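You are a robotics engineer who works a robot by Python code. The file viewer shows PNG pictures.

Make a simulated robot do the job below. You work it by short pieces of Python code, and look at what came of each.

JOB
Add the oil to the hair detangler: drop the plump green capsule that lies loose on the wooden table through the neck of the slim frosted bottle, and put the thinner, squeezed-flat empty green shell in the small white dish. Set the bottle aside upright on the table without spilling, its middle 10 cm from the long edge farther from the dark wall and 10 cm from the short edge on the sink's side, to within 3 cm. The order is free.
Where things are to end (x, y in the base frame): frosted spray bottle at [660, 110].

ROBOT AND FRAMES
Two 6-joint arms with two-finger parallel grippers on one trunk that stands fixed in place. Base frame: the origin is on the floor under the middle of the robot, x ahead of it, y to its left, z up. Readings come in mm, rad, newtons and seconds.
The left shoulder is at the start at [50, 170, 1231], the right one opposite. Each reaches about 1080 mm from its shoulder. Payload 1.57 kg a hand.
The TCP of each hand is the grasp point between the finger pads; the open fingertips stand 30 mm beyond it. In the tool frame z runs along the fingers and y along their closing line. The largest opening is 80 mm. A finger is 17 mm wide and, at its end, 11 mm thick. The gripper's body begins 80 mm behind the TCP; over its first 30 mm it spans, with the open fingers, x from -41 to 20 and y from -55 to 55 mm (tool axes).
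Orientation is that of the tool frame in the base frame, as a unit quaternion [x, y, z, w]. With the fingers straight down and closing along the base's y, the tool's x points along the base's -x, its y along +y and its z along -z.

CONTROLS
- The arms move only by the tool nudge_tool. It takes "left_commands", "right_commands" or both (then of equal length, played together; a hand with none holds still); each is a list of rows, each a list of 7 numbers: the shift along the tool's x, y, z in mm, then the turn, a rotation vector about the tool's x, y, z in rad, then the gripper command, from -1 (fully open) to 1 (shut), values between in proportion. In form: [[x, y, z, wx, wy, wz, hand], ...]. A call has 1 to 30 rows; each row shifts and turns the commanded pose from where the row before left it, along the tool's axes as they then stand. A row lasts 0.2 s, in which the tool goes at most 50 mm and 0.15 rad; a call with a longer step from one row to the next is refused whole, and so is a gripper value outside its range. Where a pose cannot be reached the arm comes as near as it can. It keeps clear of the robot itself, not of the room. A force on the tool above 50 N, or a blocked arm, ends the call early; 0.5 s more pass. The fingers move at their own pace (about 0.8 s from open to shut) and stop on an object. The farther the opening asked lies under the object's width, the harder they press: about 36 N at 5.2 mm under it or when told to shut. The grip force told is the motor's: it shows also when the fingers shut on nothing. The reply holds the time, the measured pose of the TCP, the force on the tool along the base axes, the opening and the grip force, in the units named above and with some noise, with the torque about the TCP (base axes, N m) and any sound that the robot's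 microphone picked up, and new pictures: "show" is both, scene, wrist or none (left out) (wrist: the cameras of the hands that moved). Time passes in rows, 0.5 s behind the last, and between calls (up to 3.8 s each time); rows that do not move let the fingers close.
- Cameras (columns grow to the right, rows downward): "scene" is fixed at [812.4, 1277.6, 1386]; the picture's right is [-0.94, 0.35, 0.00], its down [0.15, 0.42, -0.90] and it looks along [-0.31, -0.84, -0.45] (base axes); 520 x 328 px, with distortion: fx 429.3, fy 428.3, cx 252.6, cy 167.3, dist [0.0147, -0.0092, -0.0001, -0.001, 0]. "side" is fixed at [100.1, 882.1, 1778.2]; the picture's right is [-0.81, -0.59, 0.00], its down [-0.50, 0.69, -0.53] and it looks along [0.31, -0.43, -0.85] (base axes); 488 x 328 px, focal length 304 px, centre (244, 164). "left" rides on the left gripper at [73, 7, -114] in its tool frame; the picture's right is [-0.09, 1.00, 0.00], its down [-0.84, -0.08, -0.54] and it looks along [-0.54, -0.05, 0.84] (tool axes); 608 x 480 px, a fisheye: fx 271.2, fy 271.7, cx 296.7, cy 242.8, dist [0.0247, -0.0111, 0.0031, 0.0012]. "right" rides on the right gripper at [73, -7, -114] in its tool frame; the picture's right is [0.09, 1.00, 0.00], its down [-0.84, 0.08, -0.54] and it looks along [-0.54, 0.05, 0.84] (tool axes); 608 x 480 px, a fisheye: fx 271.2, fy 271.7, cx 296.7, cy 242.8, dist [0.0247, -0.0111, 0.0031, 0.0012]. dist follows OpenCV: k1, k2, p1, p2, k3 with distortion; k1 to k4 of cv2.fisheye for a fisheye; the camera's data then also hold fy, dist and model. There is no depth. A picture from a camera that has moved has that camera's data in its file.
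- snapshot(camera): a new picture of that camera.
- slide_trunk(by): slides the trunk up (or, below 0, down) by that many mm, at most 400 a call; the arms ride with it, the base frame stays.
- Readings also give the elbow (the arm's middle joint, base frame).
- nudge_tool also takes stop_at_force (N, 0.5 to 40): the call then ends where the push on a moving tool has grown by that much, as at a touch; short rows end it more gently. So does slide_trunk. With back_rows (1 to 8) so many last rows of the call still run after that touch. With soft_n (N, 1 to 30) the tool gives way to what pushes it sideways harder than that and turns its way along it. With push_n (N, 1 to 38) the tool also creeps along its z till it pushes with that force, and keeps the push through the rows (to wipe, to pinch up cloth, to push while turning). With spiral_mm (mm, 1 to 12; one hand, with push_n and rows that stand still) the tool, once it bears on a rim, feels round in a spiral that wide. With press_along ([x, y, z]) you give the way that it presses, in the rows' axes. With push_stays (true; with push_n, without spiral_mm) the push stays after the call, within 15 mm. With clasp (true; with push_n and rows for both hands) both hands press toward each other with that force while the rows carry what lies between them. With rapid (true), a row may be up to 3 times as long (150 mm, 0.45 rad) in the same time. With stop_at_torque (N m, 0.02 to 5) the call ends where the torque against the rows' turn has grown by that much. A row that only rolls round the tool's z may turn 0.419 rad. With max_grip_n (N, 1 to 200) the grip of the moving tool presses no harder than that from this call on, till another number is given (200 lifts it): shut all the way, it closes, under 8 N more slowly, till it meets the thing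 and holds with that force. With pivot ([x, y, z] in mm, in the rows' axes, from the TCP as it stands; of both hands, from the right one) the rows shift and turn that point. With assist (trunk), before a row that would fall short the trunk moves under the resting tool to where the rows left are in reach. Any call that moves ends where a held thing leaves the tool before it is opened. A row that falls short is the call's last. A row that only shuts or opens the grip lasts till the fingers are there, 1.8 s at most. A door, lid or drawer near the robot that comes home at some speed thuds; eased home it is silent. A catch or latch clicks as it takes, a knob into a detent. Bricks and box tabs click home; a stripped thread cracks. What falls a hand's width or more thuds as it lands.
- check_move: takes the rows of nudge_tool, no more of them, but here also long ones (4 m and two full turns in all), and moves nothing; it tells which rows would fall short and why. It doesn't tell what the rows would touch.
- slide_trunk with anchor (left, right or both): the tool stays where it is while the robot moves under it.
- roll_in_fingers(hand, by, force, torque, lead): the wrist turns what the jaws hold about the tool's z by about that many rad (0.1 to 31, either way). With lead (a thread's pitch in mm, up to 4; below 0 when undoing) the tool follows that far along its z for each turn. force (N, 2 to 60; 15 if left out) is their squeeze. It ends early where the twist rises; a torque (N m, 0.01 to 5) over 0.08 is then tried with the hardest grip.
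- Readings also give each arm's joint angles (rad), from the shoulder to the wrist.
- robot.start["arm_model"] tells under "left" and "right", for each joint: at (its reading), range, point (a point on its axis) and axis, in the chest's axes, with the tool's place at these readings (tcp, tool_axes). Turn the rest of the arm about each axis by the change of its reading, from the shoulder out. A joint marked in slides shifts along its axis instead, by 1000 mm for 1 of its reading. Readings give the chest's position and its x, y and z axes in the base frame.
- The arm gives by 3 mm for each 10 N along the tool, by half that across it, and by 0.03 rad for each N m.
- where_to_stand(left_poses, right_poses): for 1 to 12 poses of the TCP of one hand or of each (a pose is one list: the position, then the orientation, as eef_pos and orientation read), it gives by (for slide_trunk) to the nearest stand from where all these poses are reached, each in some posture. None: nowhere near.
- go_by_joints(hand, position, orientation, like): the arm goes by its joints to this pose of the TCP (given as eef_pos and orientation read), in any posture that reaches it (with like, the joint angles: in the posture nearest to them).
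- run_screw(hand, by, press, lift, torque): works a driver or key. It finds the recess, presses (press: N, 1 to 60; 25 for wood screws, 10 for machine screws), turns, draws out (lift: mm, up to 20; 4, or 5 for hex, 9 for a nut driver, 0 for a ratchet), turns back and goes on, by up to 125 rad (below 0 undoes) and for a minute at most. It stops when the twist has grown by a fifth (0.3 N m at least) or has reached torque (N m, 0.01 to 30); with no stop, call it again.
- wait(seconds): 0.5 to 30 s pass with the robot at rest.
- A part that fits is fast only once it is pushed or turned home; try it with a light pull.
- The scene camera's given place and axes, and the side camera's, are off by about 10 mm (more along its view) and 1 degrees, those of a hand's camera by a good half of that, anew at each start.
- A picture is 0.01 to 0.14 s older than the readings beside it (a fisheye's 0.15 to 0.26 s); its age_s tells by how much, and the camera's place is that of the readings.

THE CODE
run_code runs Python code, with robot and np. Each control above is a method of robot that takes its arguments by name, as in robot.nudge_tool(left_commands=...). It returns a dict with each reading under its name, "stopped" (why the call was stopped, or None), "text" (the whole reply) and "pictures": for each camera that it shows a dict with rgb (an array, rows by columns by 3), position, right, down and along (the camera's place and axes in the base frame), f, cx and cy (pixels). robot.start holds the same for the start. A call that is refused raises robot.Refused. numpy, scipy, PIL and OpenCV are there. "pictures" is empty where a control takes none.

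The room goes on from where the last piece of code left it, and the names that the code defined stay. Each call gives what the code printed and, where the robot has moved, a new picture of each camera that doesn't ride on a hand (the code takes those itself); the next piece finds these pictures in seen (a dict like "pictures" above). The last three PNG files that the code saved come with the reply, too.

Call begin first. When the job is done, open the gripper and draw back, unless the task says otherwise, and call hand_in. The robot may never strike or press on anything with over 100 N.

Request:
begin()

```text
The code runs in /workdir/runs/start0.
time_s: 0.0
left_eef_pos: [792.5, 169.6, 1008.2]
left_orientation: [0.0, 1.0, 0.001, -0.001]
left_wrist_force: [0.4, 0.5, 0.5]
left_torque: [-0.01, 0.0, -0.04]
left_finger_gap: 80.1
left_grip_force: 0.1
left_joint angles: [0.0, 0.0, 0.14, 0.202, 0.0, -1.571, 0.0]
left_elbow: [691.1, 170.9, 1232.4]
right_eef_pos: [793.4, -170.7, 1009.2]
right_orientation: [0.0, 1.0, 0.0, -0.001]
right_wrist_force: [-0.5, 0.9, -0.3]
right_torque: [0.02, -0.01, 0.04]
right_finger_gap: 80.1
right_grip_force: 0.1
right_joint angles: [0.0, 0.0, 0.148, 0.194, 0.0, -1.571, 0.0]
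right_elbow: [693.9, -170.5, 1230.8]
trunk travel left (down, up): [-736.0, 234.0]
chest position: [1.9, 0.4, 1229.5]
chest axes: [[1.0, 0.0, -0.0018], [0.0, 1.0, 0.0], [0.0018, 0.0, 1.0]]
at 0 s; pictures: scene, side
```

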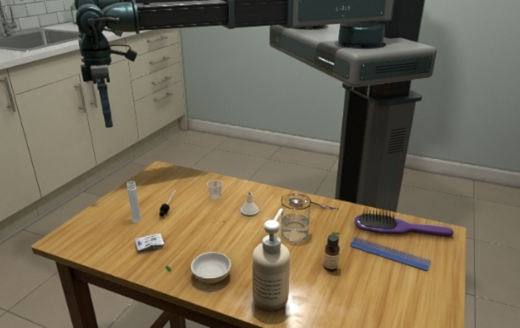

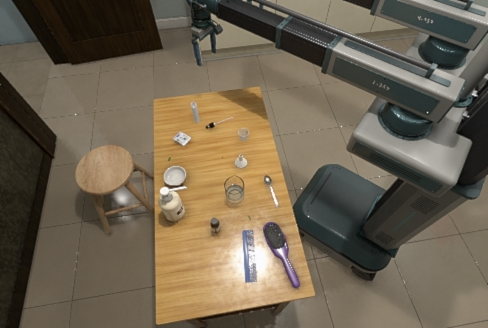

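```python
from PIL import Image
import cv2
print(robot.start.keys())
print(robot.start['arm_model'])
def save(p,name,s=2,crop=None):
    im=p['rgb'] if isinstance(p,dict) else p
    im=Image.fromarray(np.asarray(im).astype(np.uint8))
    if crop: im=im.crop(crop)
    im=im.resize((int(im.width*s),int(im.height*s)),Image.BICUBIC)
    im.save(name)
P=robot.start['pictures']
for k,v in P.items(): print(k,{a:b for a,b in v.items() if a!='rgb'})
save(P['scene'],'scene.png',3)
r=robot.snapshot(camera='left'); print(r.keys()); L=r['pictures']['left']; print({a:b for a,b in L.items() if a!='rgb'})
save(L,'left.png',2)
r=robot.snapshot(camera='right'); Rr=r['pictures']['right']
save(Rr,'right.png',2)
```

```text
dict_keys(['stopped', 'text', 'time_s', 'left_eef_pos', 'left_orientation', 'left_wrist_force', 'left_torque', 'left_finger_gap', 'left_grip_force', 'left_joint angles', 'left_elbow', 'right_eef_pos', 'right_orientation', 'right_wrist_force', 'right_torque', 'right_finger_gap', 'right_grip_force', 'right_joint angles', 'right_elbow', 'trunk travel left (down, up)', 'chest position', 'chest axes', 'pictures', 'arm_model'])
{'left': {'at': [0.0, 0.0, 0.13928, 0.20228, 0.0, -1.5701, 0.0], 'range': [[-1.8675, 1.8675], [0.0, 0.0], [0.0, 0.24435], [0.0, 0.24435], [-2.86234, 2.86234], [-2.00713, 2.00713], [-3.00197, 3.00197]], 'point': [[48.0, 170.0, -109.2], [47.8, 170.0, 0.8], [467.1, 170.0, 1.5], [689.5, 170.0, 1.9], [689.5, 170.0, 1.9], [789.5, 170.0, 2.1], [789.6, 170.0, -62.9]], 'axis': [[-0.0018, 0.0, 1.0], [0.0, 0.0, 0.0], [1.0, 0.0, 0.0018], [1.0, 0.0, 0.0018], [-1.0, 0.0, -0.0018], [0.0, -1.0, -0.0001], [-0.0025, -0.0001, 1.0]], 'slides': [False, False, True, True, False, False, False], 'tcp': [790.0, 170.0, -217.9], 'tool_axes': [[-1.0, 0.0, -0.0025], [0.0, 1.0, 0.0001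], [0.0025, 0.0001, -1.0]]}, 'right': {'at': [0.0, 0.00017, 0.14783, 0.19391, 0.0, -1.5701, 0.0], 'range': [[-1.8675, 1.8675], [0.0, 0.0], [0.0, 0.24435], [0.0, 0.24435], [-2.86234, 2.86234], [-2.00713, 2.00713], [-3.00197, 3.00197]], 'point': [[48.0, -170.0, -109.2], [47.8, -170.0, 0.8], [475.6, -170.0, 1.6], [689.5, -170.0, 1.9], [689.5, -170.0, 1.9], [789.5, -170.0, 2.1], [789.6, -170.0, -62.9]], 'axis': [[0.0018, 0.0, -1.0], [0.0, 0.0, 0.0], [1.0, 0.0, 0.0018], [1.0, 0.0, 0.0018], [1.0, 0.0, 0.0018], [0.0, -1.0, 0.0], [0.0025, 0.0, -1.0]], 'slides': [False, False, True, True, False, False, False], 'tcp': [790.0, -170.0, -217.9], 'tool_axes': [[-1.0, 0.0, -0.0025], [0.0, 1.0, 0.0], [0.0025, 0.0, -1.0]]}}
scene {'position': array([ 812.4, 1277.6, 1386. ]), 'right': array([-0.938 ,  0.3465,  0.    ]), 'down': array([ 0.1545,  0.4182, -0.8951]), 'along': array([-0.3102, -0.8397, -0.4458]), 'f': 429.3, 'cx': 252.6, 'cy': 167.3, 'fy': 428.3, 'dist': array([ 0.0147, -0.0092, -0.0001, -0.001 ,  0.    ]), 'model': 'radial', 'age_s': 0.093}
right {'position': array([ 720.1, -176.1, 1124. ]), 'right': array([-9.080e-02,  9.959e-01,  3.000e-04]), 'down': array([0.8384, 0.0762, 0.5398]), 'along': array([ 0.5375,  0.0494, -0.8418]), 'f': 271.2, 'cx': 296.7, 'cy': 242.8, 'fy': 271.7, 'dist': array([ 0.0247, -0.0111,  0.0031,  0.0012]), 'model': 'fisheye', 'age_s': 0.242}
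left {'position': array([ 720. ,  176.9, 1123.9]), 'right': array([0.0915, 0.9958, 0.    ]), 'down': array([ 0.8375, -0.077 ,  0.5409]), 'along': array([ 0.5387, -0.0494, -0.841 ]), 'f': 271.2, 'cx': 296.7, 'cy': 242.8, 'fy': 271.7, 'dist': array([ 0.0247, -0.0111,  0.0031,  0.0012]), 'model': 'fisheye', 'age_s': 0.228}
side {'position': array([ 100.1,  882.1, 1778.2]), 'right': array([-0.8094, -0.5873,  0.    ]), 'down': array([-0.4983,  0.6867, -0.5292]), 'along': array([ 0.3108, -0.4283, -0.8485]), 'f': 303.8, 'cx': 244.0, 'cy': 164.0, 'age_s': 0.093}
dict_keys(['stopped', 'text', 'taken', 'pictures'])
{'position': array([ 720. ,  176.9, 1123.9]), 'right': array([0.0915, 0.9958, 0.    ]), 'down': array([ 0.8375, -0.077 ,  0.5409]), 'along': array([ 0.5387, -0.0494, -0.841 ]), 'f': 271.2, 'cx': 296.7, 'cy': 242.8, 'fy': 271.7, 'dist': array([ 0.0247, -0.0111,  0.0031,  0.0012]), 'model': 'fisheye', 'age_s': 0.228}
at 0 s; pictures: scene.png, left.png, right.png
```

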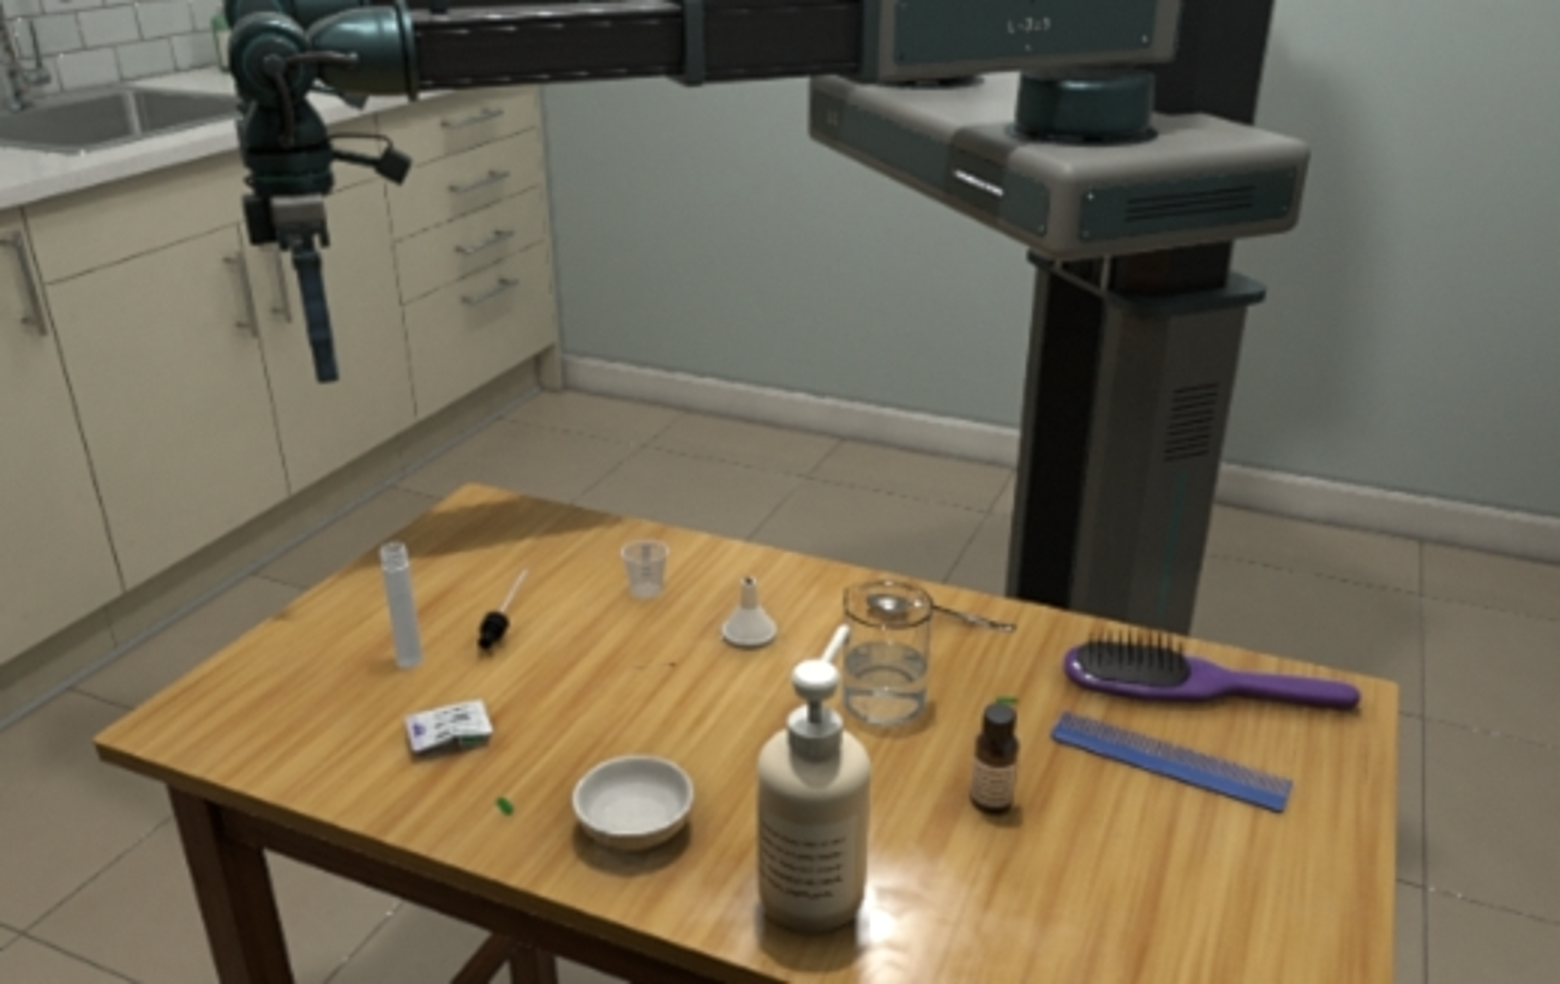

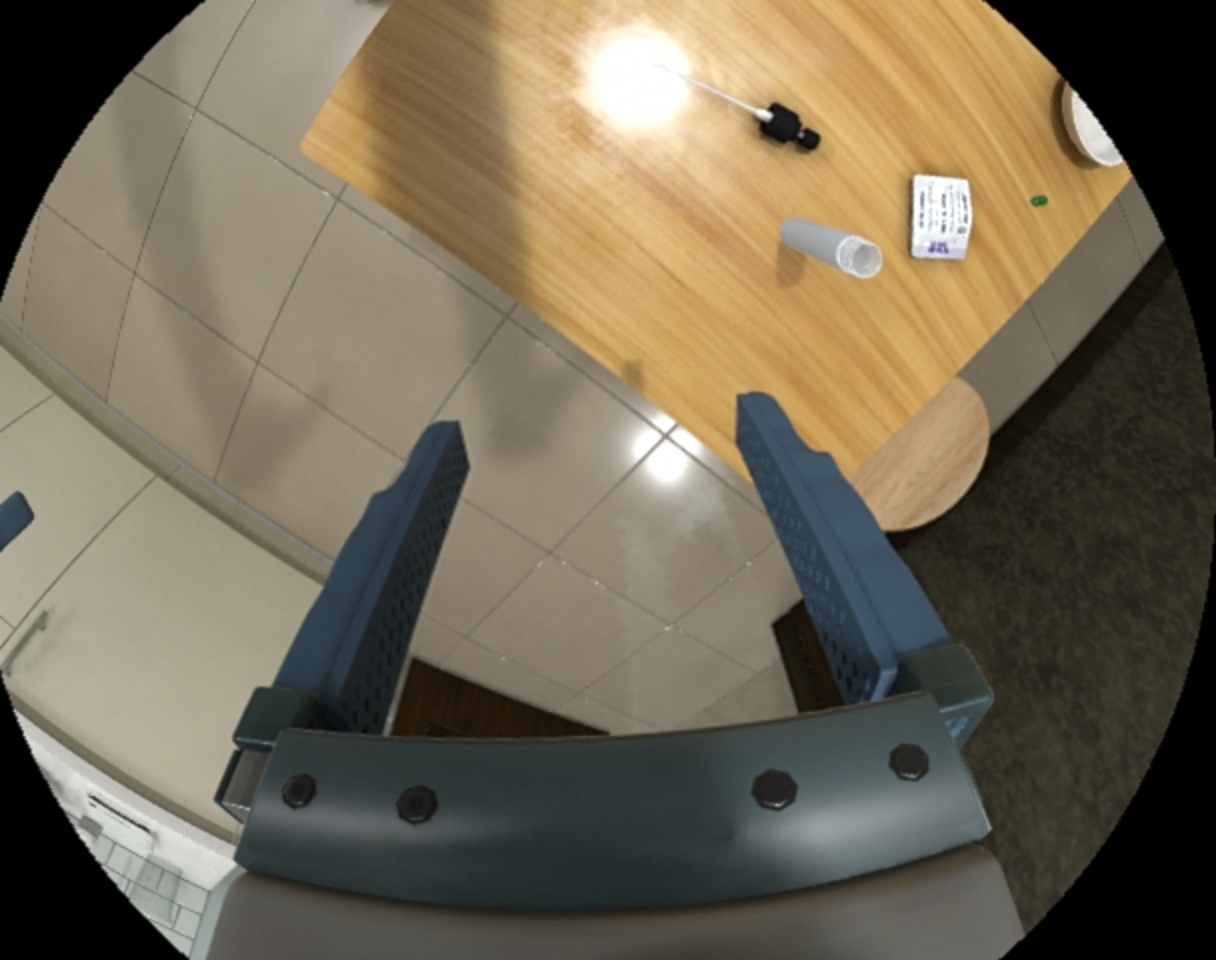

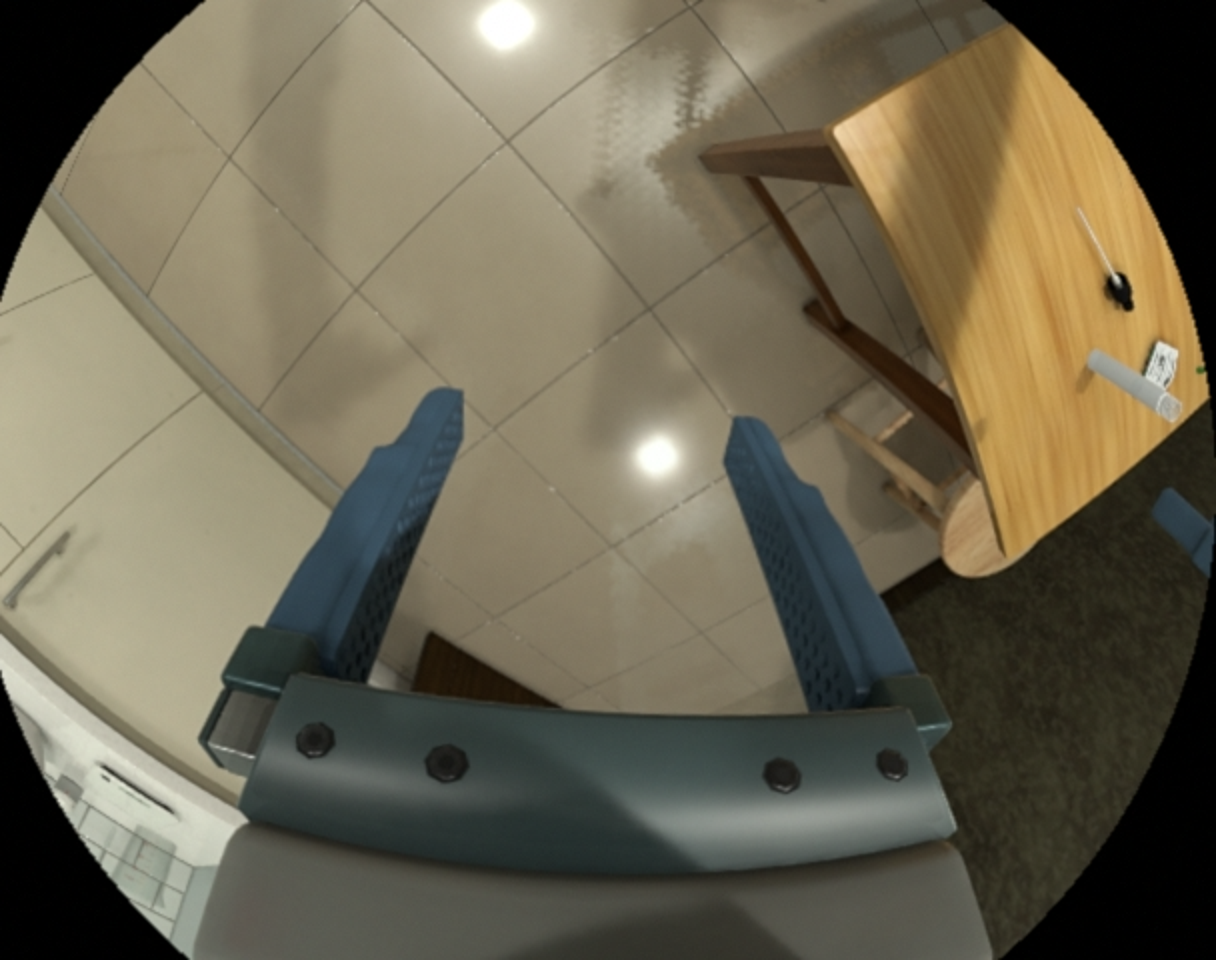

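```python
from scipy.spatial.transform import Rotation as Rot
np.set_printoptions(precision=1,suppress=True,linewidth=150)
def ray(p,u,v):
    f=p['f'];fy=p.get('fy',f)
    K=np.array([[f,0,p['cx']],[0,fy,p['cy']],[0,0,1.]])
    pt=np.array([[[u,v]]],float)
    m=p.get('model')
    if m=='fisheye':
        x=(u-p['cx'])/f;y=(v-p['cy'])/fy
        td=np.hypot(x,y);th=td;k=p['dist']
        for i in range(20):
            g=th*(1+k[0]*th**2+k[1]*th**4+k[2]*th**6+k[3]*th**8)-td
            dg=1+3*k[0]*th**2+5*k[1]*th**4+7*k[2]*th**6+9*k[3]*th**8
            th-=g/dg
        s=np.sin(th)/max(td,1e-9)
        d=np.array([x*s,y*s,np.cos(th)])
    elif m=='radial':
        q=cv2.undistortPoints(pt,K,np.array(p['dist']))[0,0]; d=np.array([q[0],q[1],1])
    else:
        d=np.array([(u-p['cx'])/f,(v-p['cy'])/fy,1])
    w=d[0]*np.array(p['right'])+d[1]*np.array(p['down'])+d[2]*np.array(p['along'])
    return np.array(p['position'],float),w/np.linalg.norm(w)
def proj(p,X):
    d=np.array(X,float)-p['position']
    c=np.array([d@p['right'],d@p['down'],d@p['along']])
    f=p['f'];fy=p.get('fy',f);m=p.get('model')
    if m=='fisheye':
        r=np.hypot(c[0],c[1]);th=np.arctan2(r,c[2]);k=p['dist']
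        td=th*(1+k[0]*th**2+k[1]*th**4+k[2]*th**6+k[3]*th**8)
        return np.array([p['cx']+f*td*c[0]/r,p['cy']+fy*td*c[1]/r])
    x,y=c[0]/c[2],c[1]/c[2]
    if m=='radial':
        k=p['dist'];r2=x*x+y*y;s=1+k[0]*r2+k[1]*r2*r2+k[4]*r2**3
        x,y=x*s+2*k[2]*x*y+k[3]*(r2+2*x*x),y*s+k[2]*(r2+2*y*y)+2*k[3]*x*y
    return np.array([p['cx']+f*x,p['cy']+fy*y])
def tri(obs):
    A=np.zeros((3,3));b=np.zeros(3);rs=[]
    for p,u,v in obs:
        o,d=ray(p,u,v);M=np.eye(3)-np.outer(d,d);A+=M;b+=M@o;rs.append((o,d))
    X=np.linalg.solve(A,b)
    return X,[round(float(np.linalg.norm(np.cross(X-o,d))),1) for o,d in rs]
def onz(p,u,v,z):
    o,d=ray(p,u,v);return o+d*(z-o[2])/d[2]
S=P['scene'];D=P['side']
def h(p,u,v,s): return (p,(u+.5)/s-.5,(v+.5)/s-.5)
print('green1',tri([h(S,505,805,3),h(L,1039,201,2),(D,169,158)]))
print('green2',tri([h(S,1006,701,3),(D,249,217)]))
print('bottle top',tri([h(S,394,549,3),h(L,860,257,2),h(Rr,1171,409,2)]))
print('corner near sink',tri([h(S,470,484,3),h(L,300,149,2),h(Rr,830,128,2),(D,260,87)]))
print('corner far sink',tri([h(S,96,741,3),h(Rr,1008,557,2),(D,153,99)]))
print('corner near',tri([h(S,1398,684,3),(D,314,295)]))
print('dish',tri([h(S,632,795,3),(D,174.5,175)]))
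save(D,'side.png',4,(130,70,340,328))
```

```text
green1 (array([725.9, 520.5, 768.8]), [4.0, 4.7, 4.1])
green2 (array([325.6, 541.8, 777.7]), [2.4, 2.4])
bottle top (array([767. , 296.1, 872.7]), [5.5, 8.1, 7.0])
corner near sink (array([664.4, -23.1, 765.1]), [10.9, 7.0, 5.2, 5.9])
corner far sink (array([1013.9,  322.2,  757.1]), [6.7, 6.9, 6.0])
corner near (array([ 16.5, 634.3, 782. ]), [0.3, 0.3])
dish (array([644.4, 574.8, 796.3]), [3.8, 3.8])
at 0 s; pictures: side.png
```

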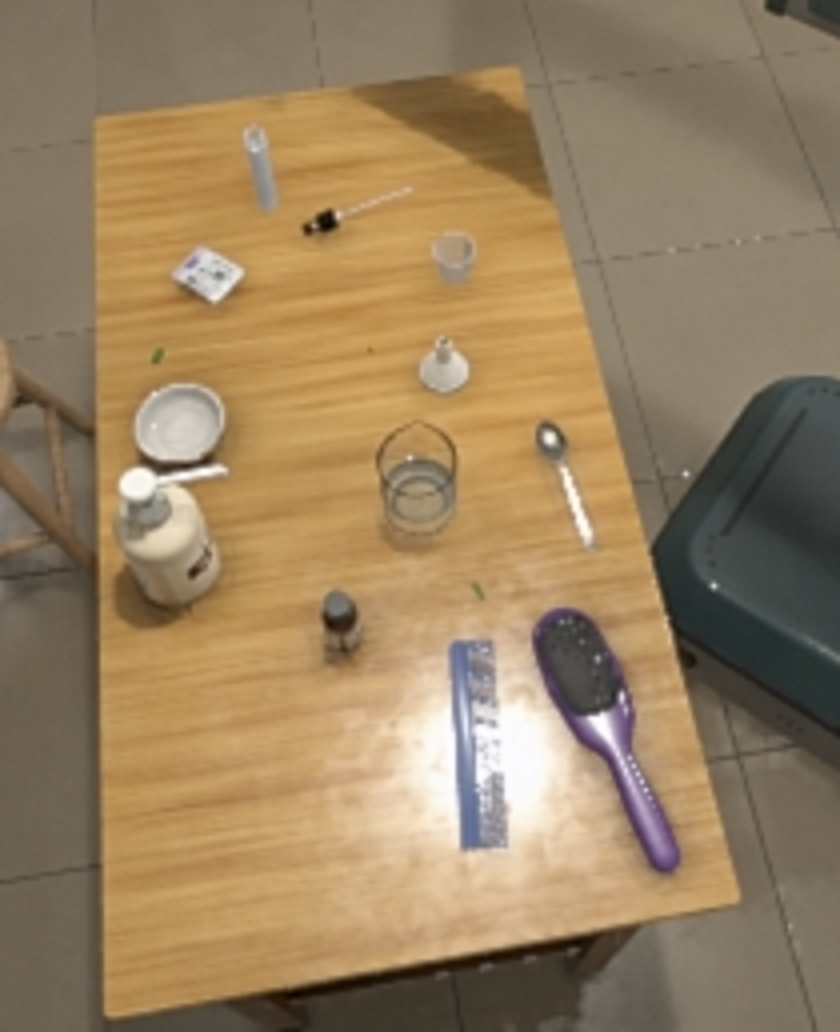

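```python
def hd(u,v): return (D,130+(u+.5)/4-.5,70+(v+.5)/4-.5)
print('pump top',tri([h(S,815,672,3),hd(138,484)]))
print('pump spout',tri([h(S,845,628,3),hd(226,470)]))
print('brown top',tri([h(S,999,710,3),hd(338,603)]))
print('glass top',tri([h(S,887,603,3),hd(417,463)]))
print('funnel top',tri([h(S,749,580,3),hd(443,341)]))
print('cup top',tri([h(S,645,551,3),hd(454,249)]))
print('box',tri([h(S,447,724,3),hd(208,272),h(L,940,217,2)]))
print('dish',tri([h(S,632,795,3),hd(180,422)]))
print('g2',tri([h(S,1006,701,3),hd(478,591)]))
print(robot.check_move(left_commands=[[0,0,100,0,0,0,-1]])['text'])
print(robot.check_move(left_commands=[[0,0,20,0,0,0,-1]])['text'])
print(robot.check_move(left_commands=[[70,330,0,0,0,0,-1]])['text'])
print(robot.where_to_stand(left_poses=[[726,520,800,0,1,0,0]])['text'])
```

```text
pump top (array([551.4, 679.6, 943.9]), [4.4, 4.4])
pump spout (array([508.7, 628.3, 935.9]), [4.5, 4.5])
brown top (array([394.4, 641.1, 851.7]), [3.8, 3.8])
glass top (array([416.2, 506.4, 866.4]), [5.7, 5.7])
funnel top (array([485. , 376.1, 831.4]), [4.1, 4.1])
cup top (array([548. , 272.7, 817.9]), [5.1, 5.1])
box (array([750.5, 417.8, 775.4]), [6.0, 4.9, 5.5])
dish (array([644.2, 574.5, 795.9]), [4.1, 4.1])
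g2 (array([325. , 541.9, 777.2]), [3.0, 3.0])
left hand would fall short: row 1 (row 1: the arm can't take that pose from this posture; short by 99.0 mm and 0.0 rad; the last pose is in reach with the trunk moved by -100.0 mm; with assist the robot looks for a place from which the rows are in reach)
left hand would fall short: row 1 (row 1: the arm can't take that pose from this posture; short by 20.0 mm and 0.0 rad; no clear posture reaches the last pose from here; with assist the robot looks for a place from which the rows are in reach)
every row is in reach
by: None
at 0 s; pictures: scene, side
```

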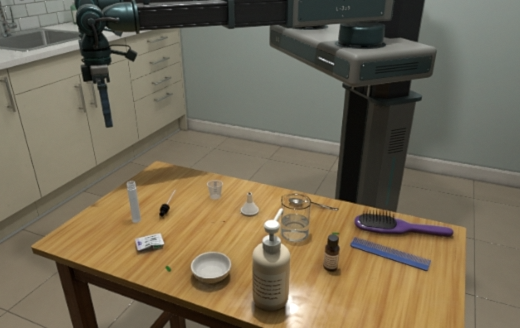

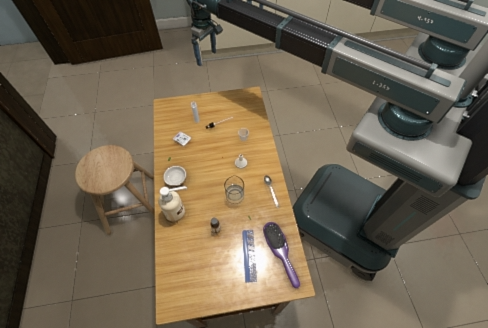

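```python
state={'r':robot.start}
def upd(r):
    if 'left_eef_pos' in r: state['r']=r
    return r
def pose(hand='left'):
    r=state['r'];return np.array(r[hand+'_eef_pos'],float),Rot.from_quat(r[hand+'_orientation'])
R0=Rot.from_quat([0,1,0,0])
def Rz(deg): return Rot.from_euler('z',deg,degrees=True)*R0
grip={'left':-1.,'right':-1.}
def rows_to(pos,R=None,hand='left',step=30,rstep=0.12,g=None,keepz=True):
    p,Rc=pose(hand)
    pos=np.array(list(pos)+([p[2]] if len(pos)==2 else []),float)
    if R is None: R=Rc
    g=grip[hand] if g is None else g
    rv=(Rc.inv()*R).as_rotvec()
    n=int(max(1,np.ceil(np.linalg.norm(pos-p)/step),np.ceil(np.linalg.norm(rv)/rstep)))
    rows=[];Ri=Rc
    for i in range(n):
        d=Ri.inv().apply((pos-p)/n)
        rows.append([*map(float,d),*map(float,rv/n),float(g)])
        Ri=Ri*Rot.from_rotvec(rv/n)
    return rows
def brief(r,hand='left'):
    R=Rot.from_quat(r[hand+'_orientation'])
    e=(R*R0.inv()).as_euler('zyx',degrees=True)
    print('t',r['time_s'],'stop',r['stopped'],'pos',np.array(r[hand+'_eef_pos']),'ypr',e,'F',r[hand+'_wrist_force'],'gap',r[hand+'_finger_gap'],'gf',r[hand+'_grip_force'])
    for l in r['text'].split('\n'):
        if 'sound' in l.lower() or 'heard' in l.lower() or 'short' in l.lower(): print('   ',l)
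def move(pos,R=None,hand='left',step=30,rstep=0.12,g=None,**kw):
    rows=rows_to(pos,R,hand,step,rstep,g)
    if g is not None: grip[hand]=g
    for i in range(0,len(rows),30):
        r=upd(robot.nudge_tool(**{hand+'_commands':rows[i:i+30]},**kw))
        if r['stopped']: break
    brief(r,hand);return r
def trunk(by,**kw):
    r=upd(robot.slide_trunk(by=float(by),**kw));brief(r);return r
def snap(cam='left'):
    return robot.snapshot(camera=cam)['pictures'][cam]
rows=rows_to([740,520],Rz(27))
print(robot.check_move(left_commands=rows)['text'])
r=move([740,520],Rz(27))
print(r['text'])
A1=snap();save(A1,'a1.png',2)
```

```text
every row is in reach
t 3.0 stop None pos [ 739.7  521.6 1009.1] ypr [27.1  0.1 -0.2] F [-0.3, 0.1, 0.5] gap 80.1 gf 0.1
time_s: 3.0
left_eef_pos: [739.7, 521.6, 1009.1]
left_orientation: [-0.234, 0.972, -0.002, -0.001]
left_wrist_force: [-0.3, 0.1, 0.5]
left_torque: [-0.05, 0.01, 0.03]
left_finger_gap: 80.1
left_grip_force: 0.1
left_joint angles: [0.473, 0.0, 0.157, 0.215, 0.003, -1.573, 0.002]
left_elbow: [648.6, 475.1, 1232.3]
right_eef_pos: [793.2, -170.4, 1009.3]
right_orientation: [0.0, 1.0, 0.0, -0.001]
right_wrist_force: [-0.3, 0.8, -0.4]
right_torque: [0.01, 0.0, -0.01]
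right_finger_gap: 80.1
right_grip_force: 0.1
right_joint angles: [0.0, 0.0, 0.148, 0.194, 0.0, -1.571, 0.0]
right_elbow: [693.9, -170.5, 1230.8]
left joints allow a turn about the tool's z of: [2.967, -2.967]
trunk travel left (down, up): [-736.0, 234.0]
chest position: [3.0, -0.2, 1229.2]
chest axes: [[1.0, 0.0, -0.0017], [0.0, 1.0, -0.0005], [0.0017, 0.0005, 1.0]]
at 3 s; pictures: scene, side, a1.png
```

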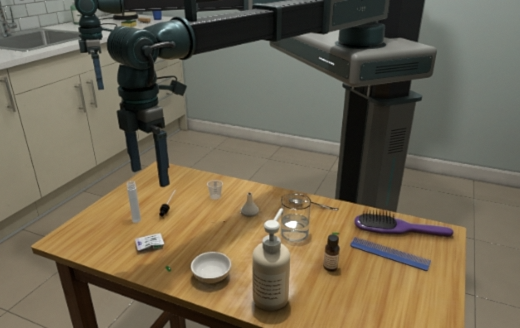

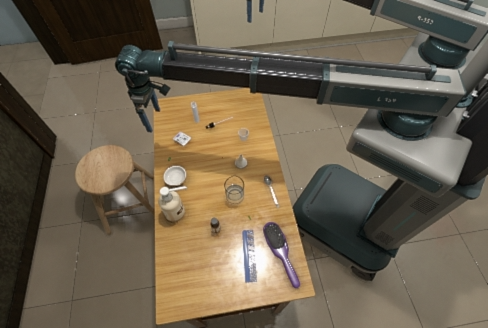

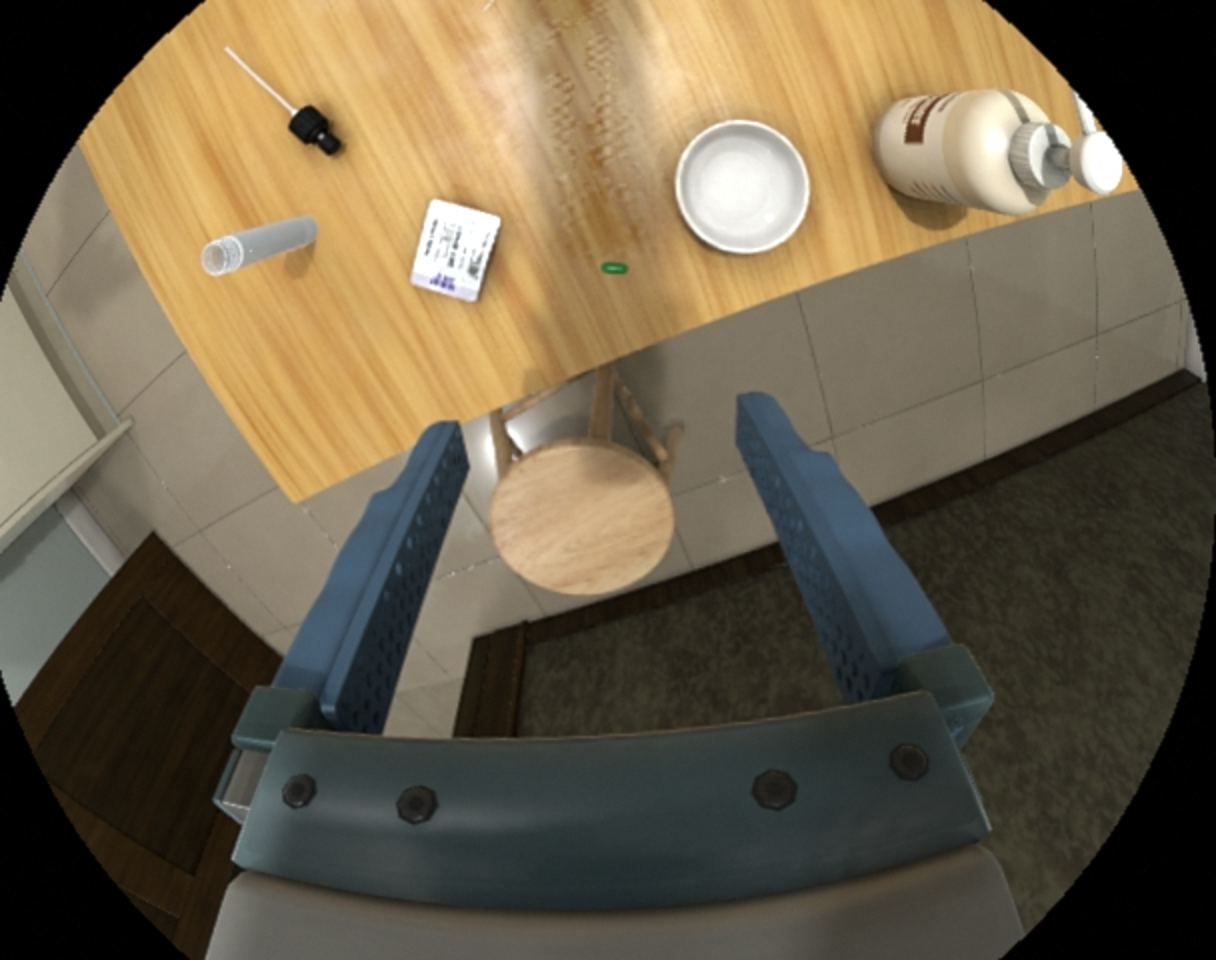

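```python
r=trunk(-140)
A2=snap();save(A2,'a2.png',2)
def green(p,box=None,thr=25):
    im=p['rgb'].astype(int)
    m=((im[...,1]-im[...,0])>thr)&((im[...,1]-im[...,2])>thr)
    n,lab,st,c=cv2.connectedComponentsWithStats(m.astype(np.uint8))
    return [(c[i],st[i]) for i in range(1,n) if st[i][4]>4]
for p in (L,A1,A2): print(green(p))
g=[green(p)[0][0] for p in (L,A1,A2)]
print(tri([(p,*c) for p,c in zip((L,A1,A2),g)]))
print(tri([(p,*c) for p,c in zip((A1,A2),g[1:])]))
u,v=g[2];save(A2,'a2c.png',10,(int(u-40),int(v-30),int(u+40),int(v+30)))
```

```text
t 5.2 stop None pos [740.4 522.2 868.7] ypr [27.1  0.1 -0.1] F [-0.9, 0.6, 0.4] gap 80.1 gf 0.0
[(array([519.2,  99.9]), array([516,  99,   7,   3,  18], dtype=int32))]
[(array([306.9, 133.7]), array([301, 132,  12,   5,  47], dtype=int32))]
[(array([312.1, 161.1]), array([303, 157,  19,   9, 131], dtype=int32))]
(array([723.5, 528.7, 757.6]), [2.2, 0.6, 1.6])
(array([723. , 528. , 765.9]), [0.2, 0.2])
at 5 s; pictures: scene, side, a2.png, a2c.png
```

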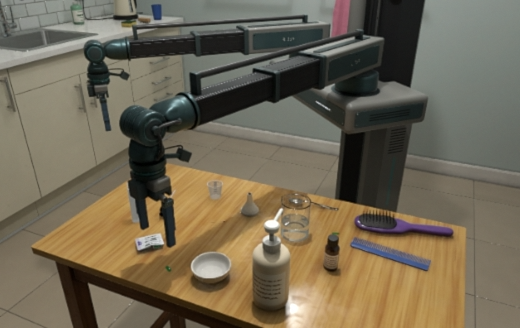

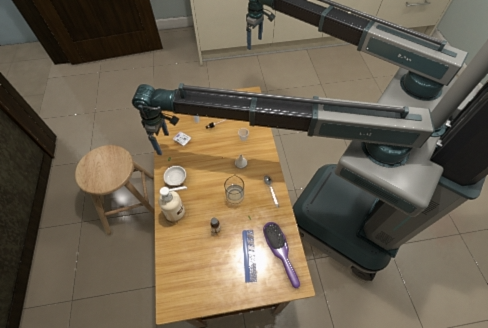

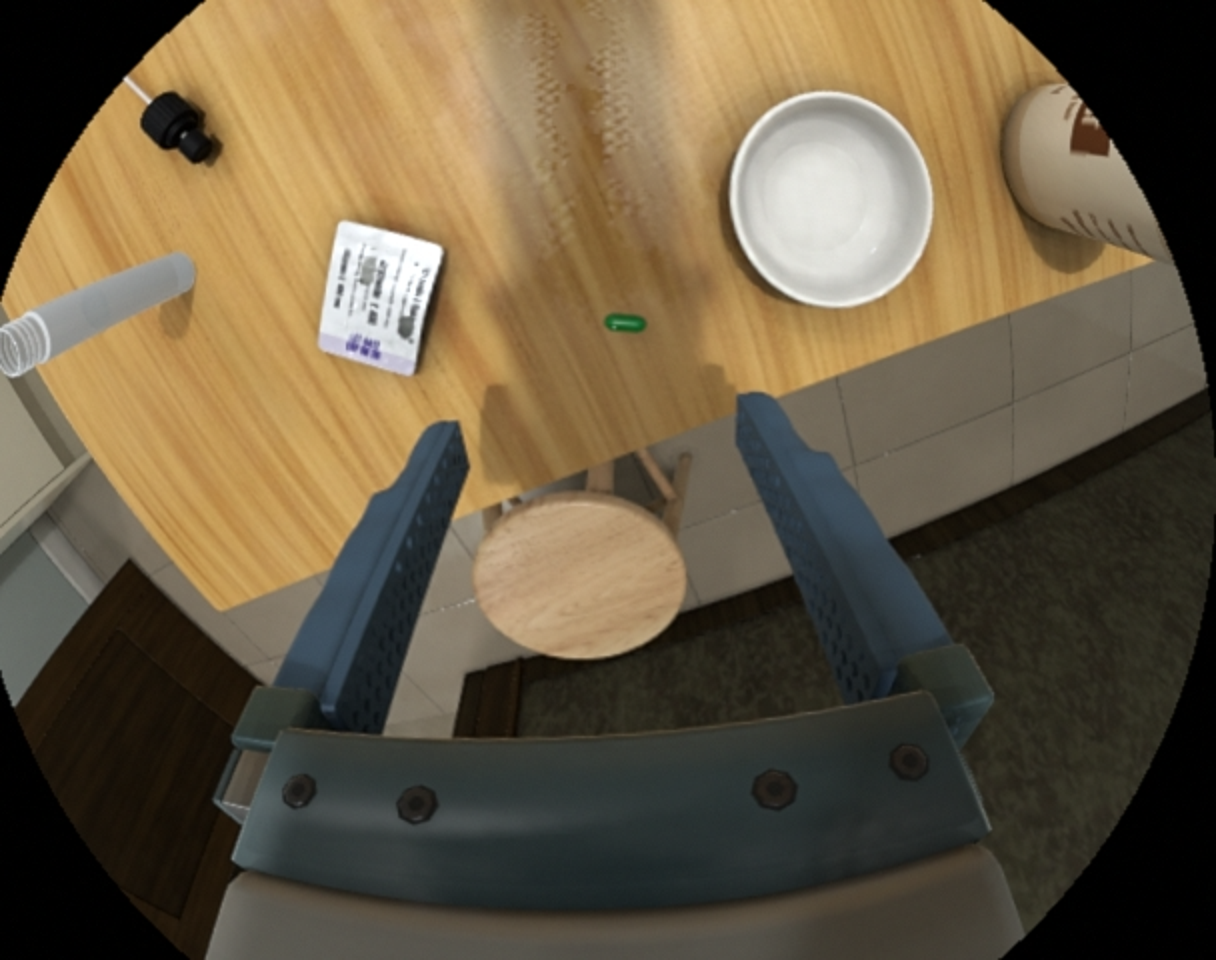

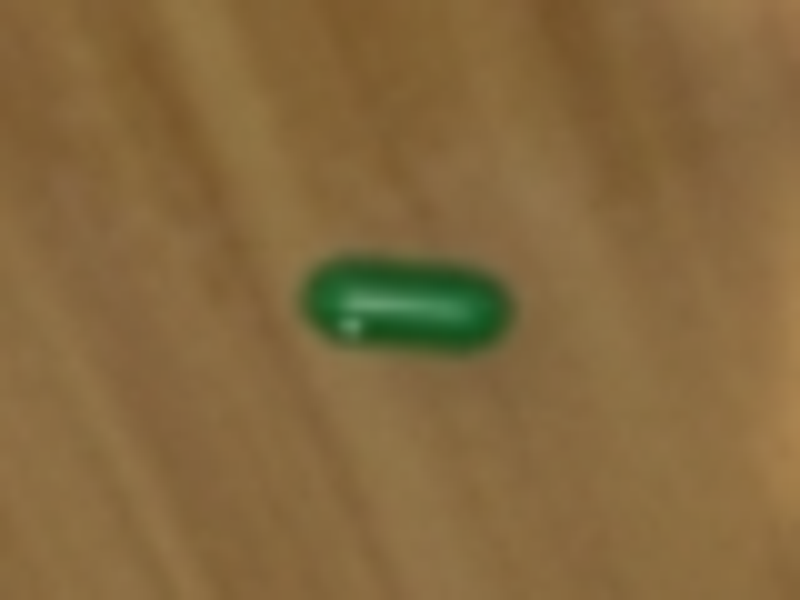

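```python
r=trunk(140)
r=move([345,555],Rz(53))
B1=snap();save(B1,'b1.png',2)
print(green(B1))
```

```text
t 7.3 stop None pos [ 740.5  521.9 1009.6] ypr [27.1  0.1 -0.1] F [0.3, -0.1, 0.4] gap 80.1 gf 0.0
t 9.0 stop None pos [ 581.6  535.  1009.2] ypr [37.3 -0.3 -0.3] F [0.3, 0.2, 0.1] gap 80.1 gf 0.1
    left hand out of reach, approached as far as the arm can: row 6 (row 6: the arm can't take that pose from this posture; short by 10.0 mm and 0.017 rad)
[(array([245.9, 218.9]), array([242, 217,   9,   5,  33], dtype=int32))]
at 9 s; pictures: scene, side, b1.png
```

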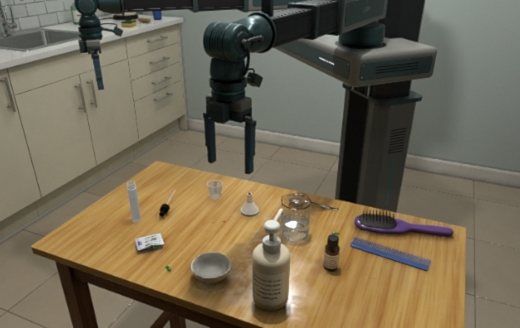

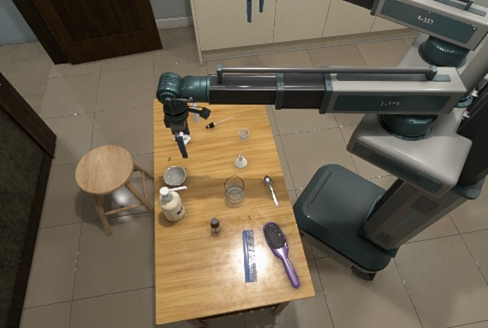

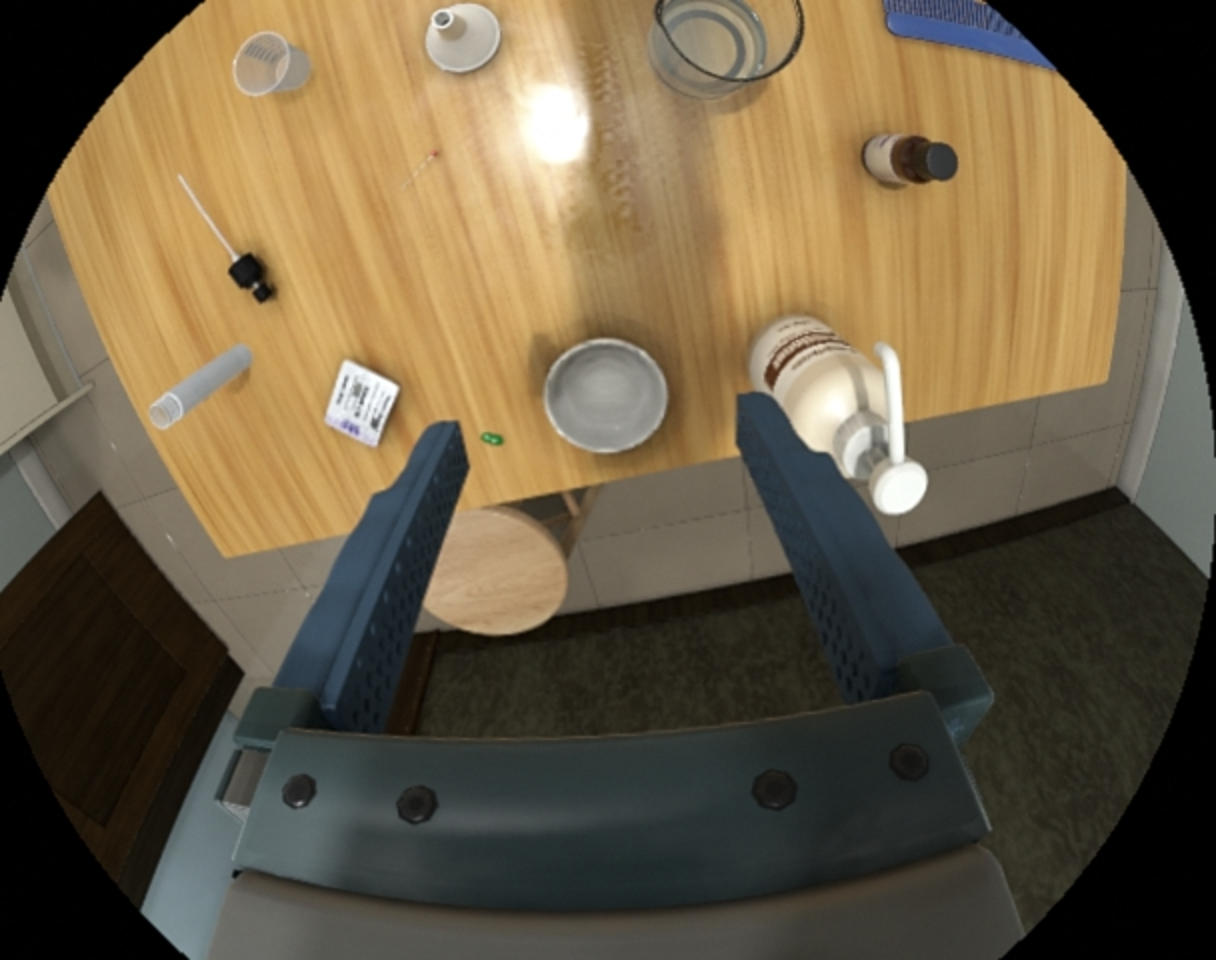

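```python
print(r['text'])
rows=rows_to([345,555],Rz(53),step=15)
print(len(rows),robot.check_move(left_commands=rows)['text'])
```

```text
time_s: 9.0
left_eef_pos: [581.6, 535.0, 1009.2]
left_orientation: [-0.32, 0.947, -0.003, 0.002]
left_wrist_force: [0.3, 0.2, 0.1]
left_torque: [-0.01, -0.02, -0.02]
left_finger_gap: 80.1
left_grip_force: 0.1
left_joint angles: [0.606, 0.0, 0.094, 0.148, 0.007, -1.567, 0.045]
left_elbow: [495.3, 473.9, 1230.8]
left hand out of reach, approached as far as the arm can: row 6 (row 6: the arm can't take that pose from this posture; short by 10.0 mm and 0.017 rad)
right_eef_pos: [793.6, -168.9, 1010.3]
right_orientation: [0.0, 1.0, 0.0, -0.001]
right_wrist_force: [0.0, -0.3, 0.9]
right_torque: [-0.02, 0.01, 0.03]
right_finger_gap: 80.1
right_grip_force: 0.1
right_joint angles: [0.0, 0.0, 0.148, 0.194, 0.0, -1.571, 0.0]
right_elbow: [691.5, -170.7, 1230.6]
left joints allow a turn about the tool's z of: [2.967, -2.967]
trunk travel left (down, up): [-736.0, 234.0]
chest position: [1.2, 1.3, 1230.4]
chest axes: [[1.0, -0.0001, -0.0016], [0.0001, 1.0, -0.0005], [0.0016, 0.0005, 1.0]]
16 left hand would fall short: row 12 (row 12: the arm can't take that pose from this posture; short by 8.0 mm and 0.0 rad; no clear posture reaches the last pose from here; with assist the robot looks for a place from which the rows are in reach)
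at 9 s; pictures: scene, side
```

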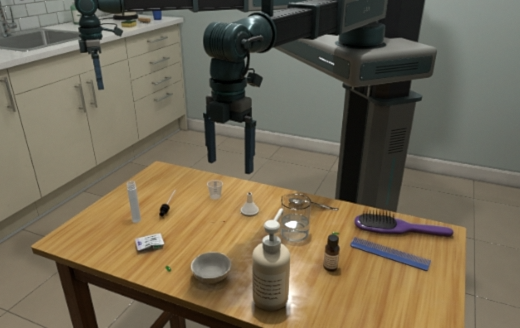

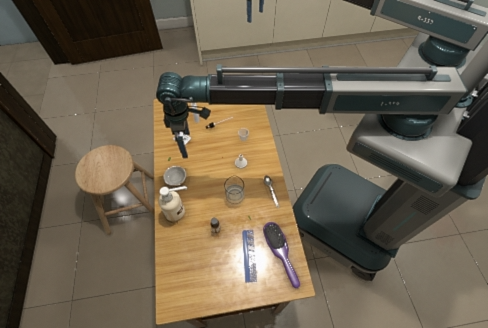

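```python
for tgt,yaw in [([345,555],53),([400,550],48),([450,545],45),([500,540],42),([400,550],37),([345,555],143),([345,555],-37),([345,555],0)]:
  for st in (1000,10):
    rows=rows_to(tgt,Rz(yaw),step=st,rstep=10)
    if len(rows)>30: continue
    print(tgt,yaw,len(rows),robot.check_move(left_commands=rows)['text'])
print(rows_to([345,555],Rz(53),step=15)[:2])
for z in (800,900,1009):
    print(robot.where_to_stand(left_poses=[[325,542,z,*Rz(53).as_quat()]])['text'])
```

```text
[345, 555] 53 1 every row is in reach
[345, 555] 53 24 left hand would fall short: row 13 (row 13: the arm can't take that pose from this posture; short by 10.0 mm and 0.017 rad; no clear posture reaches the last pose from here; with assist the robot looks for a place from which the rows are in reach)
[400, 550] 48 1 every row is in reach
[400, 550] 48 19 left hand would fall short: row 14 (row 14: the arm can't take that pose from this posture; short by 10.0 mm and 0.017 rad; no clear posture reaches the last pose from here; with assist the robot looks for a place from which the rows are in reach)
[450, 545] 45 1 every row is in reach
[450, 545] 45 14 left hand would fall short: row 14 (row 14: the arm can't take that pose from this posture; short by 10.0 mm and 0.017 rad; no clear posture reaches the last pose from here; with assist the robot looks for a place from which the rows are in reach)
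[500, 540] 42 1 every row is in reach
[500, 540] 42 9 every row is in reach
[400, 550] 37 1 every row is in reach
[400, 550] 37 19 left hand would fall short: row 14 (row 14: the arm can't take that pose from this posture; short by 10.0 mm and 0.0 rad; no clear posture reaches the last pose from here; with assist the robot looks for a place from which the rows are in reach)
[345, 555] 143 1 left hand would fall short: row 1 (row 1: the arm can't take that pose from this posture; short by 24.0 mm and 0.192 rad; no clear posture reaches the last pose from here; with assist the robot looks for a place from which the rows are in reach)
[345, 555] 143 24 left hand would fall short: row 12 (row 12: the arm can't take that pose from this posture; short by 5.0 mm and 0.035 rad; no clear posture reaches the last pose from here; with assist the robot looks for a place from which the rows are in reach)
[345, 555] -37 1 every row is in reach
[345, 555] -37 24 left hand would fall short: row 14 (row 14: the arm can't take that pose from this posture; short by 10.0 mm and 0.052 rad; no clear posture reaches the last pose from here; with assist the robot looks for a place from which the rows are in reach)
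[345, 555] 0 1 every row is in reach
[345, 555] 0 24 left hand would fall short: row 14 (row 14: the arm can't take that pose from this posture; short by 10.0 mm and 0.035 rad; no clear posture reaches the last pose from here; with assist the robot looks for a place from which the rows are in reach)
[[10.998338732533911, 9.962986753694377, -0.08997955409308443, -0.00044872003332784537, 5.660749563509494e-05, -0.0170810629863417, -1.0], [10.826568799988975, 10.149426824633718, -0.08484928114530225, -0.00044872003332784537, 5.660749563509494e-05, -0.0170810629863417, -1.0]]
by: None
by: None
by: None
at 9 s; pictures: scene, side
```

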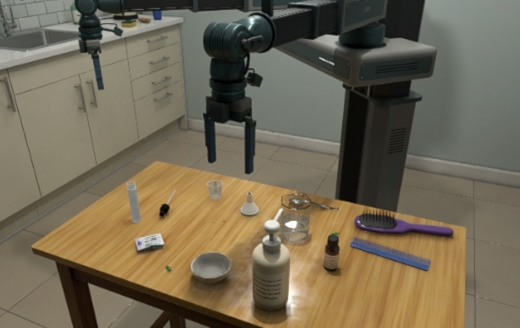

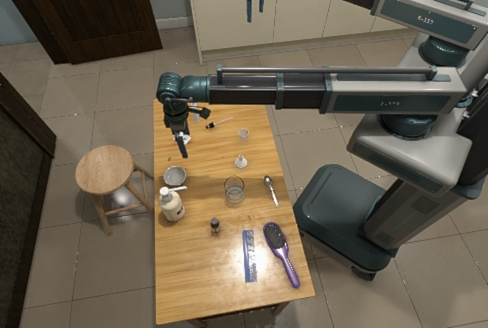

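```python
def yaw_of(R): 
    x=R.apply([0,1,0]); return np.degrees(np.arctan2(-x[0],x[1]))
def flat_rows(xy,yaw=None,hand='left',step=25,rstep=0.12,g=None,dz=0):
    p,Rc=pose(hand);y0=yaw_of(Rc)
    if yaw is None: yaw=y0
    g=grip[hand] if g is None else g
    d=np.array([xy[0]-p[0],xy[1]-p[1],0.]);dy=(yaw-y0)
    n=int(max(1,np.ceil(np.linalg.norm(d)/step),np.ceil(abs(np.radians(dy))/rstep)))
    rows=[]
    for i in range(n):
        e=Rz(y0+dy*i/n).inv().apply(d/n)
        rows.append([float(e[0]),float(e[1]),dz/n,0.,0.,float(-np.radians(dy)/n),float(g)])
    return rows
for dz in (-2,-1,0,1,2):
    rows=flat_rows([345,555],53,step=15,dz=dz)
    print(dz,len(rows),robot.check_move(left_commands=rows)['text'])
```

```text
-2 16 left hand would fall short: row 12 (row 12: the arm can't take that pose from this posture; short by 15.0 mm and 0.017 rad; no clear posture reaches the last pose from here; with assist the robot looks for a place from which the rows are in reach)
-1 16 left hand would fall short: row 12 (row 12: the arm can't take that pose from this posture; short by 15.0 mm and 0.017 rad; no clear posture reaches the last pose from here; with assist the robot looks for a place from which the rows are in reach)
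0 16 left hand would fall short: row 16 (row 16: the arm can't take that pose from this posture; short by 8.0 mm and 0.0 rad; another posture of the arm reaches the last pose; with assist the robot looks for a place from which the rows are in reach)
1 16 every row is in reach
2 16 every row is in reach
at 9 s; pictures: scene, side
```

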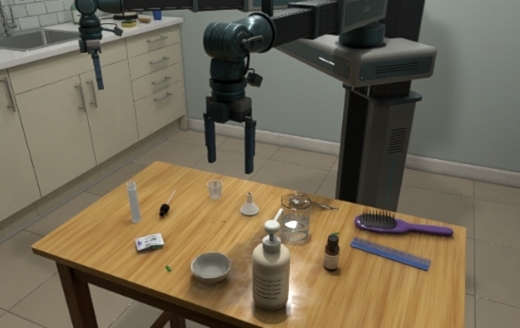

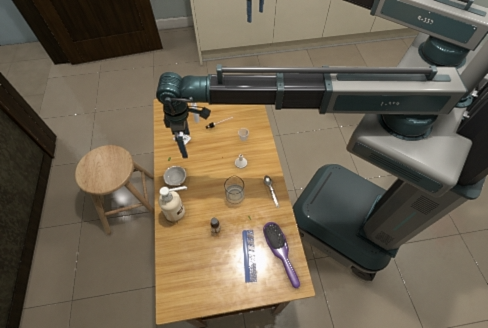

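```python
AM=robot.start['arm_model']
def fk(q,hand='left'):
    m=AM[hand];T=np.eye(4)
    for i in range(7):
        a=np.array(m['axis'][i]);dq=q[i]-m['at'][i]
        if np.linalg.norm(a)<1e-6: continue
        a=a/np.linalg.norm(a);E=np.eye(4)
        if m['slides'][i]: E[:3,3]=a*dq*1000
        else:
            Rm=Rot.from_rotvec(a*dq).as_matrix();pt=np.array(m['point'][i]);E[:3,:3]=Rm;E[:3,3]=pt-Rm@pt
        T=T@E
    M=np.eye(4);M[:3,:3]=Rot.from_matrix(np.array(m['tool_axes']).T).as_matrix();M[:3,3]=m['tcp']
    return T@M
def chest():
    r=state['r'];C=np.eye(4);C[:3,:3]=np.array(r['chest axes']).T;C[:3,3]=r['chest position'];return C
def joints(hand='left'): return np.array(state['r'][hand+'_joint angles'],float)
print((chest()@fk(joints()))[:3,3],pose()[0])
from scipy.optimize import least_squares
def ik(xy,R,q0,hand='left'):
    # xy and R in the chest-relative sense (xy in base numbers), z is free
    def qq(v): return np.array([v[0],0,v[1]/2,v[1]/2,v[2],v[3],v[4]])
    C=chest()
    def res(v):
        T=C@fk(qq(v),hand)
        return np.r_[T[:2,3]-xy,300*(Rot.from_matrix(T[:3,:3]).inv()*R).as_rotvec()]
    s=least_squares(res,[q0[0],q0[2]+q0[3],q0[4],q0[5],q0[6]])
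    return qq(s.x)
def plan(xy,R=None,hand='left',step=25,rstep=0.12,g=None):
    g=grip[hand] if g is None else g
    q=joints(hand);C=chest();T0=C@fk(q,hand)
    p,Rm=pose(hand)
    Rc=Rot.from_matrix(T0[:3,:3])
    if R is None: R=Rc
    d=np.array(xy[:2],float)-p[:2]
    rv=(Rc.inv()*R).as_rotvec()
    n=int(max(1,np.ceil(np.linalg.norm(d)/step),np.ceil(np.linalg.norm(rv)/rstep)))
    rows=[];Tp=T0
    for i in range(1,n+1):
        q=ik(T0[:2,3]+d*i/n,Rc*Rot.from_rotvec(rv*i/n),q,hand)
        T=C@fk(q,hand);Dl=np.linalg.inv(Tp)@T;Tp=T
        rows.append([*map(float,Dl[:3,3]),*map(float,Rot.from_matrix(Dl[:3,:3]).as_rotvec()),float(g)])
    return rows,q,Tp
def move(xy,R=None,hand='left',step=25,rstep=0.12,g=None,tail=0,**kw):
    rows,q,T=plan(xy,R,hand,step,rstep,g)
    assert len(rows)+tail<=30,len(rows)
    ok=None
    for dz in (0,.5,-.5,1,-1,2,-2):
        rr=[list(x) for x in rows]
        for x in rr: x[2]+=dz/len(rr)
        t=robot.check_move(**{hand+'_commands':rr})['text']
        if 'every row' in t: ok=rr;break
    if ok is None:
        print('NOT OK',t,q);return None
    if dz: print('dz fix',dz)
    if g is not None: grip[hand]=g
    ok+= [[0,0,0,0,0,0,grip[hand]]]*tail
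    r=upd(robot.nudge_tool(**{hand+'_commands':ok},**kw));brief(r,hand);return r
r=move([345,555],Rz(53),step=20)
print(joints())
B2=snap();save(B2,'b2.png',2)
print(green(B2))
```

```text
[ 578.4  536.1 1010.9] [ 581.6  535.  1009.2]
dz fix 1
t 11.7 stop None pos [ 342.2  554.6 1009.6] ypr [53.1  0.1 -0.1] F [-0.3, 0.0, -0.4] gap 80.1 gf 0.1
[ 0.9  0.   0.   0.1  0.  -1.6  0. ]
[(array([309.7, 120.7]), array([305, 119,  10,   4,  26], dtype=int32)), (array([148.3, 276.8]), array([146, 275,   6,   5,  20], dtype=int32))]
at 12 s; pictures: scene, side, b2.png
```

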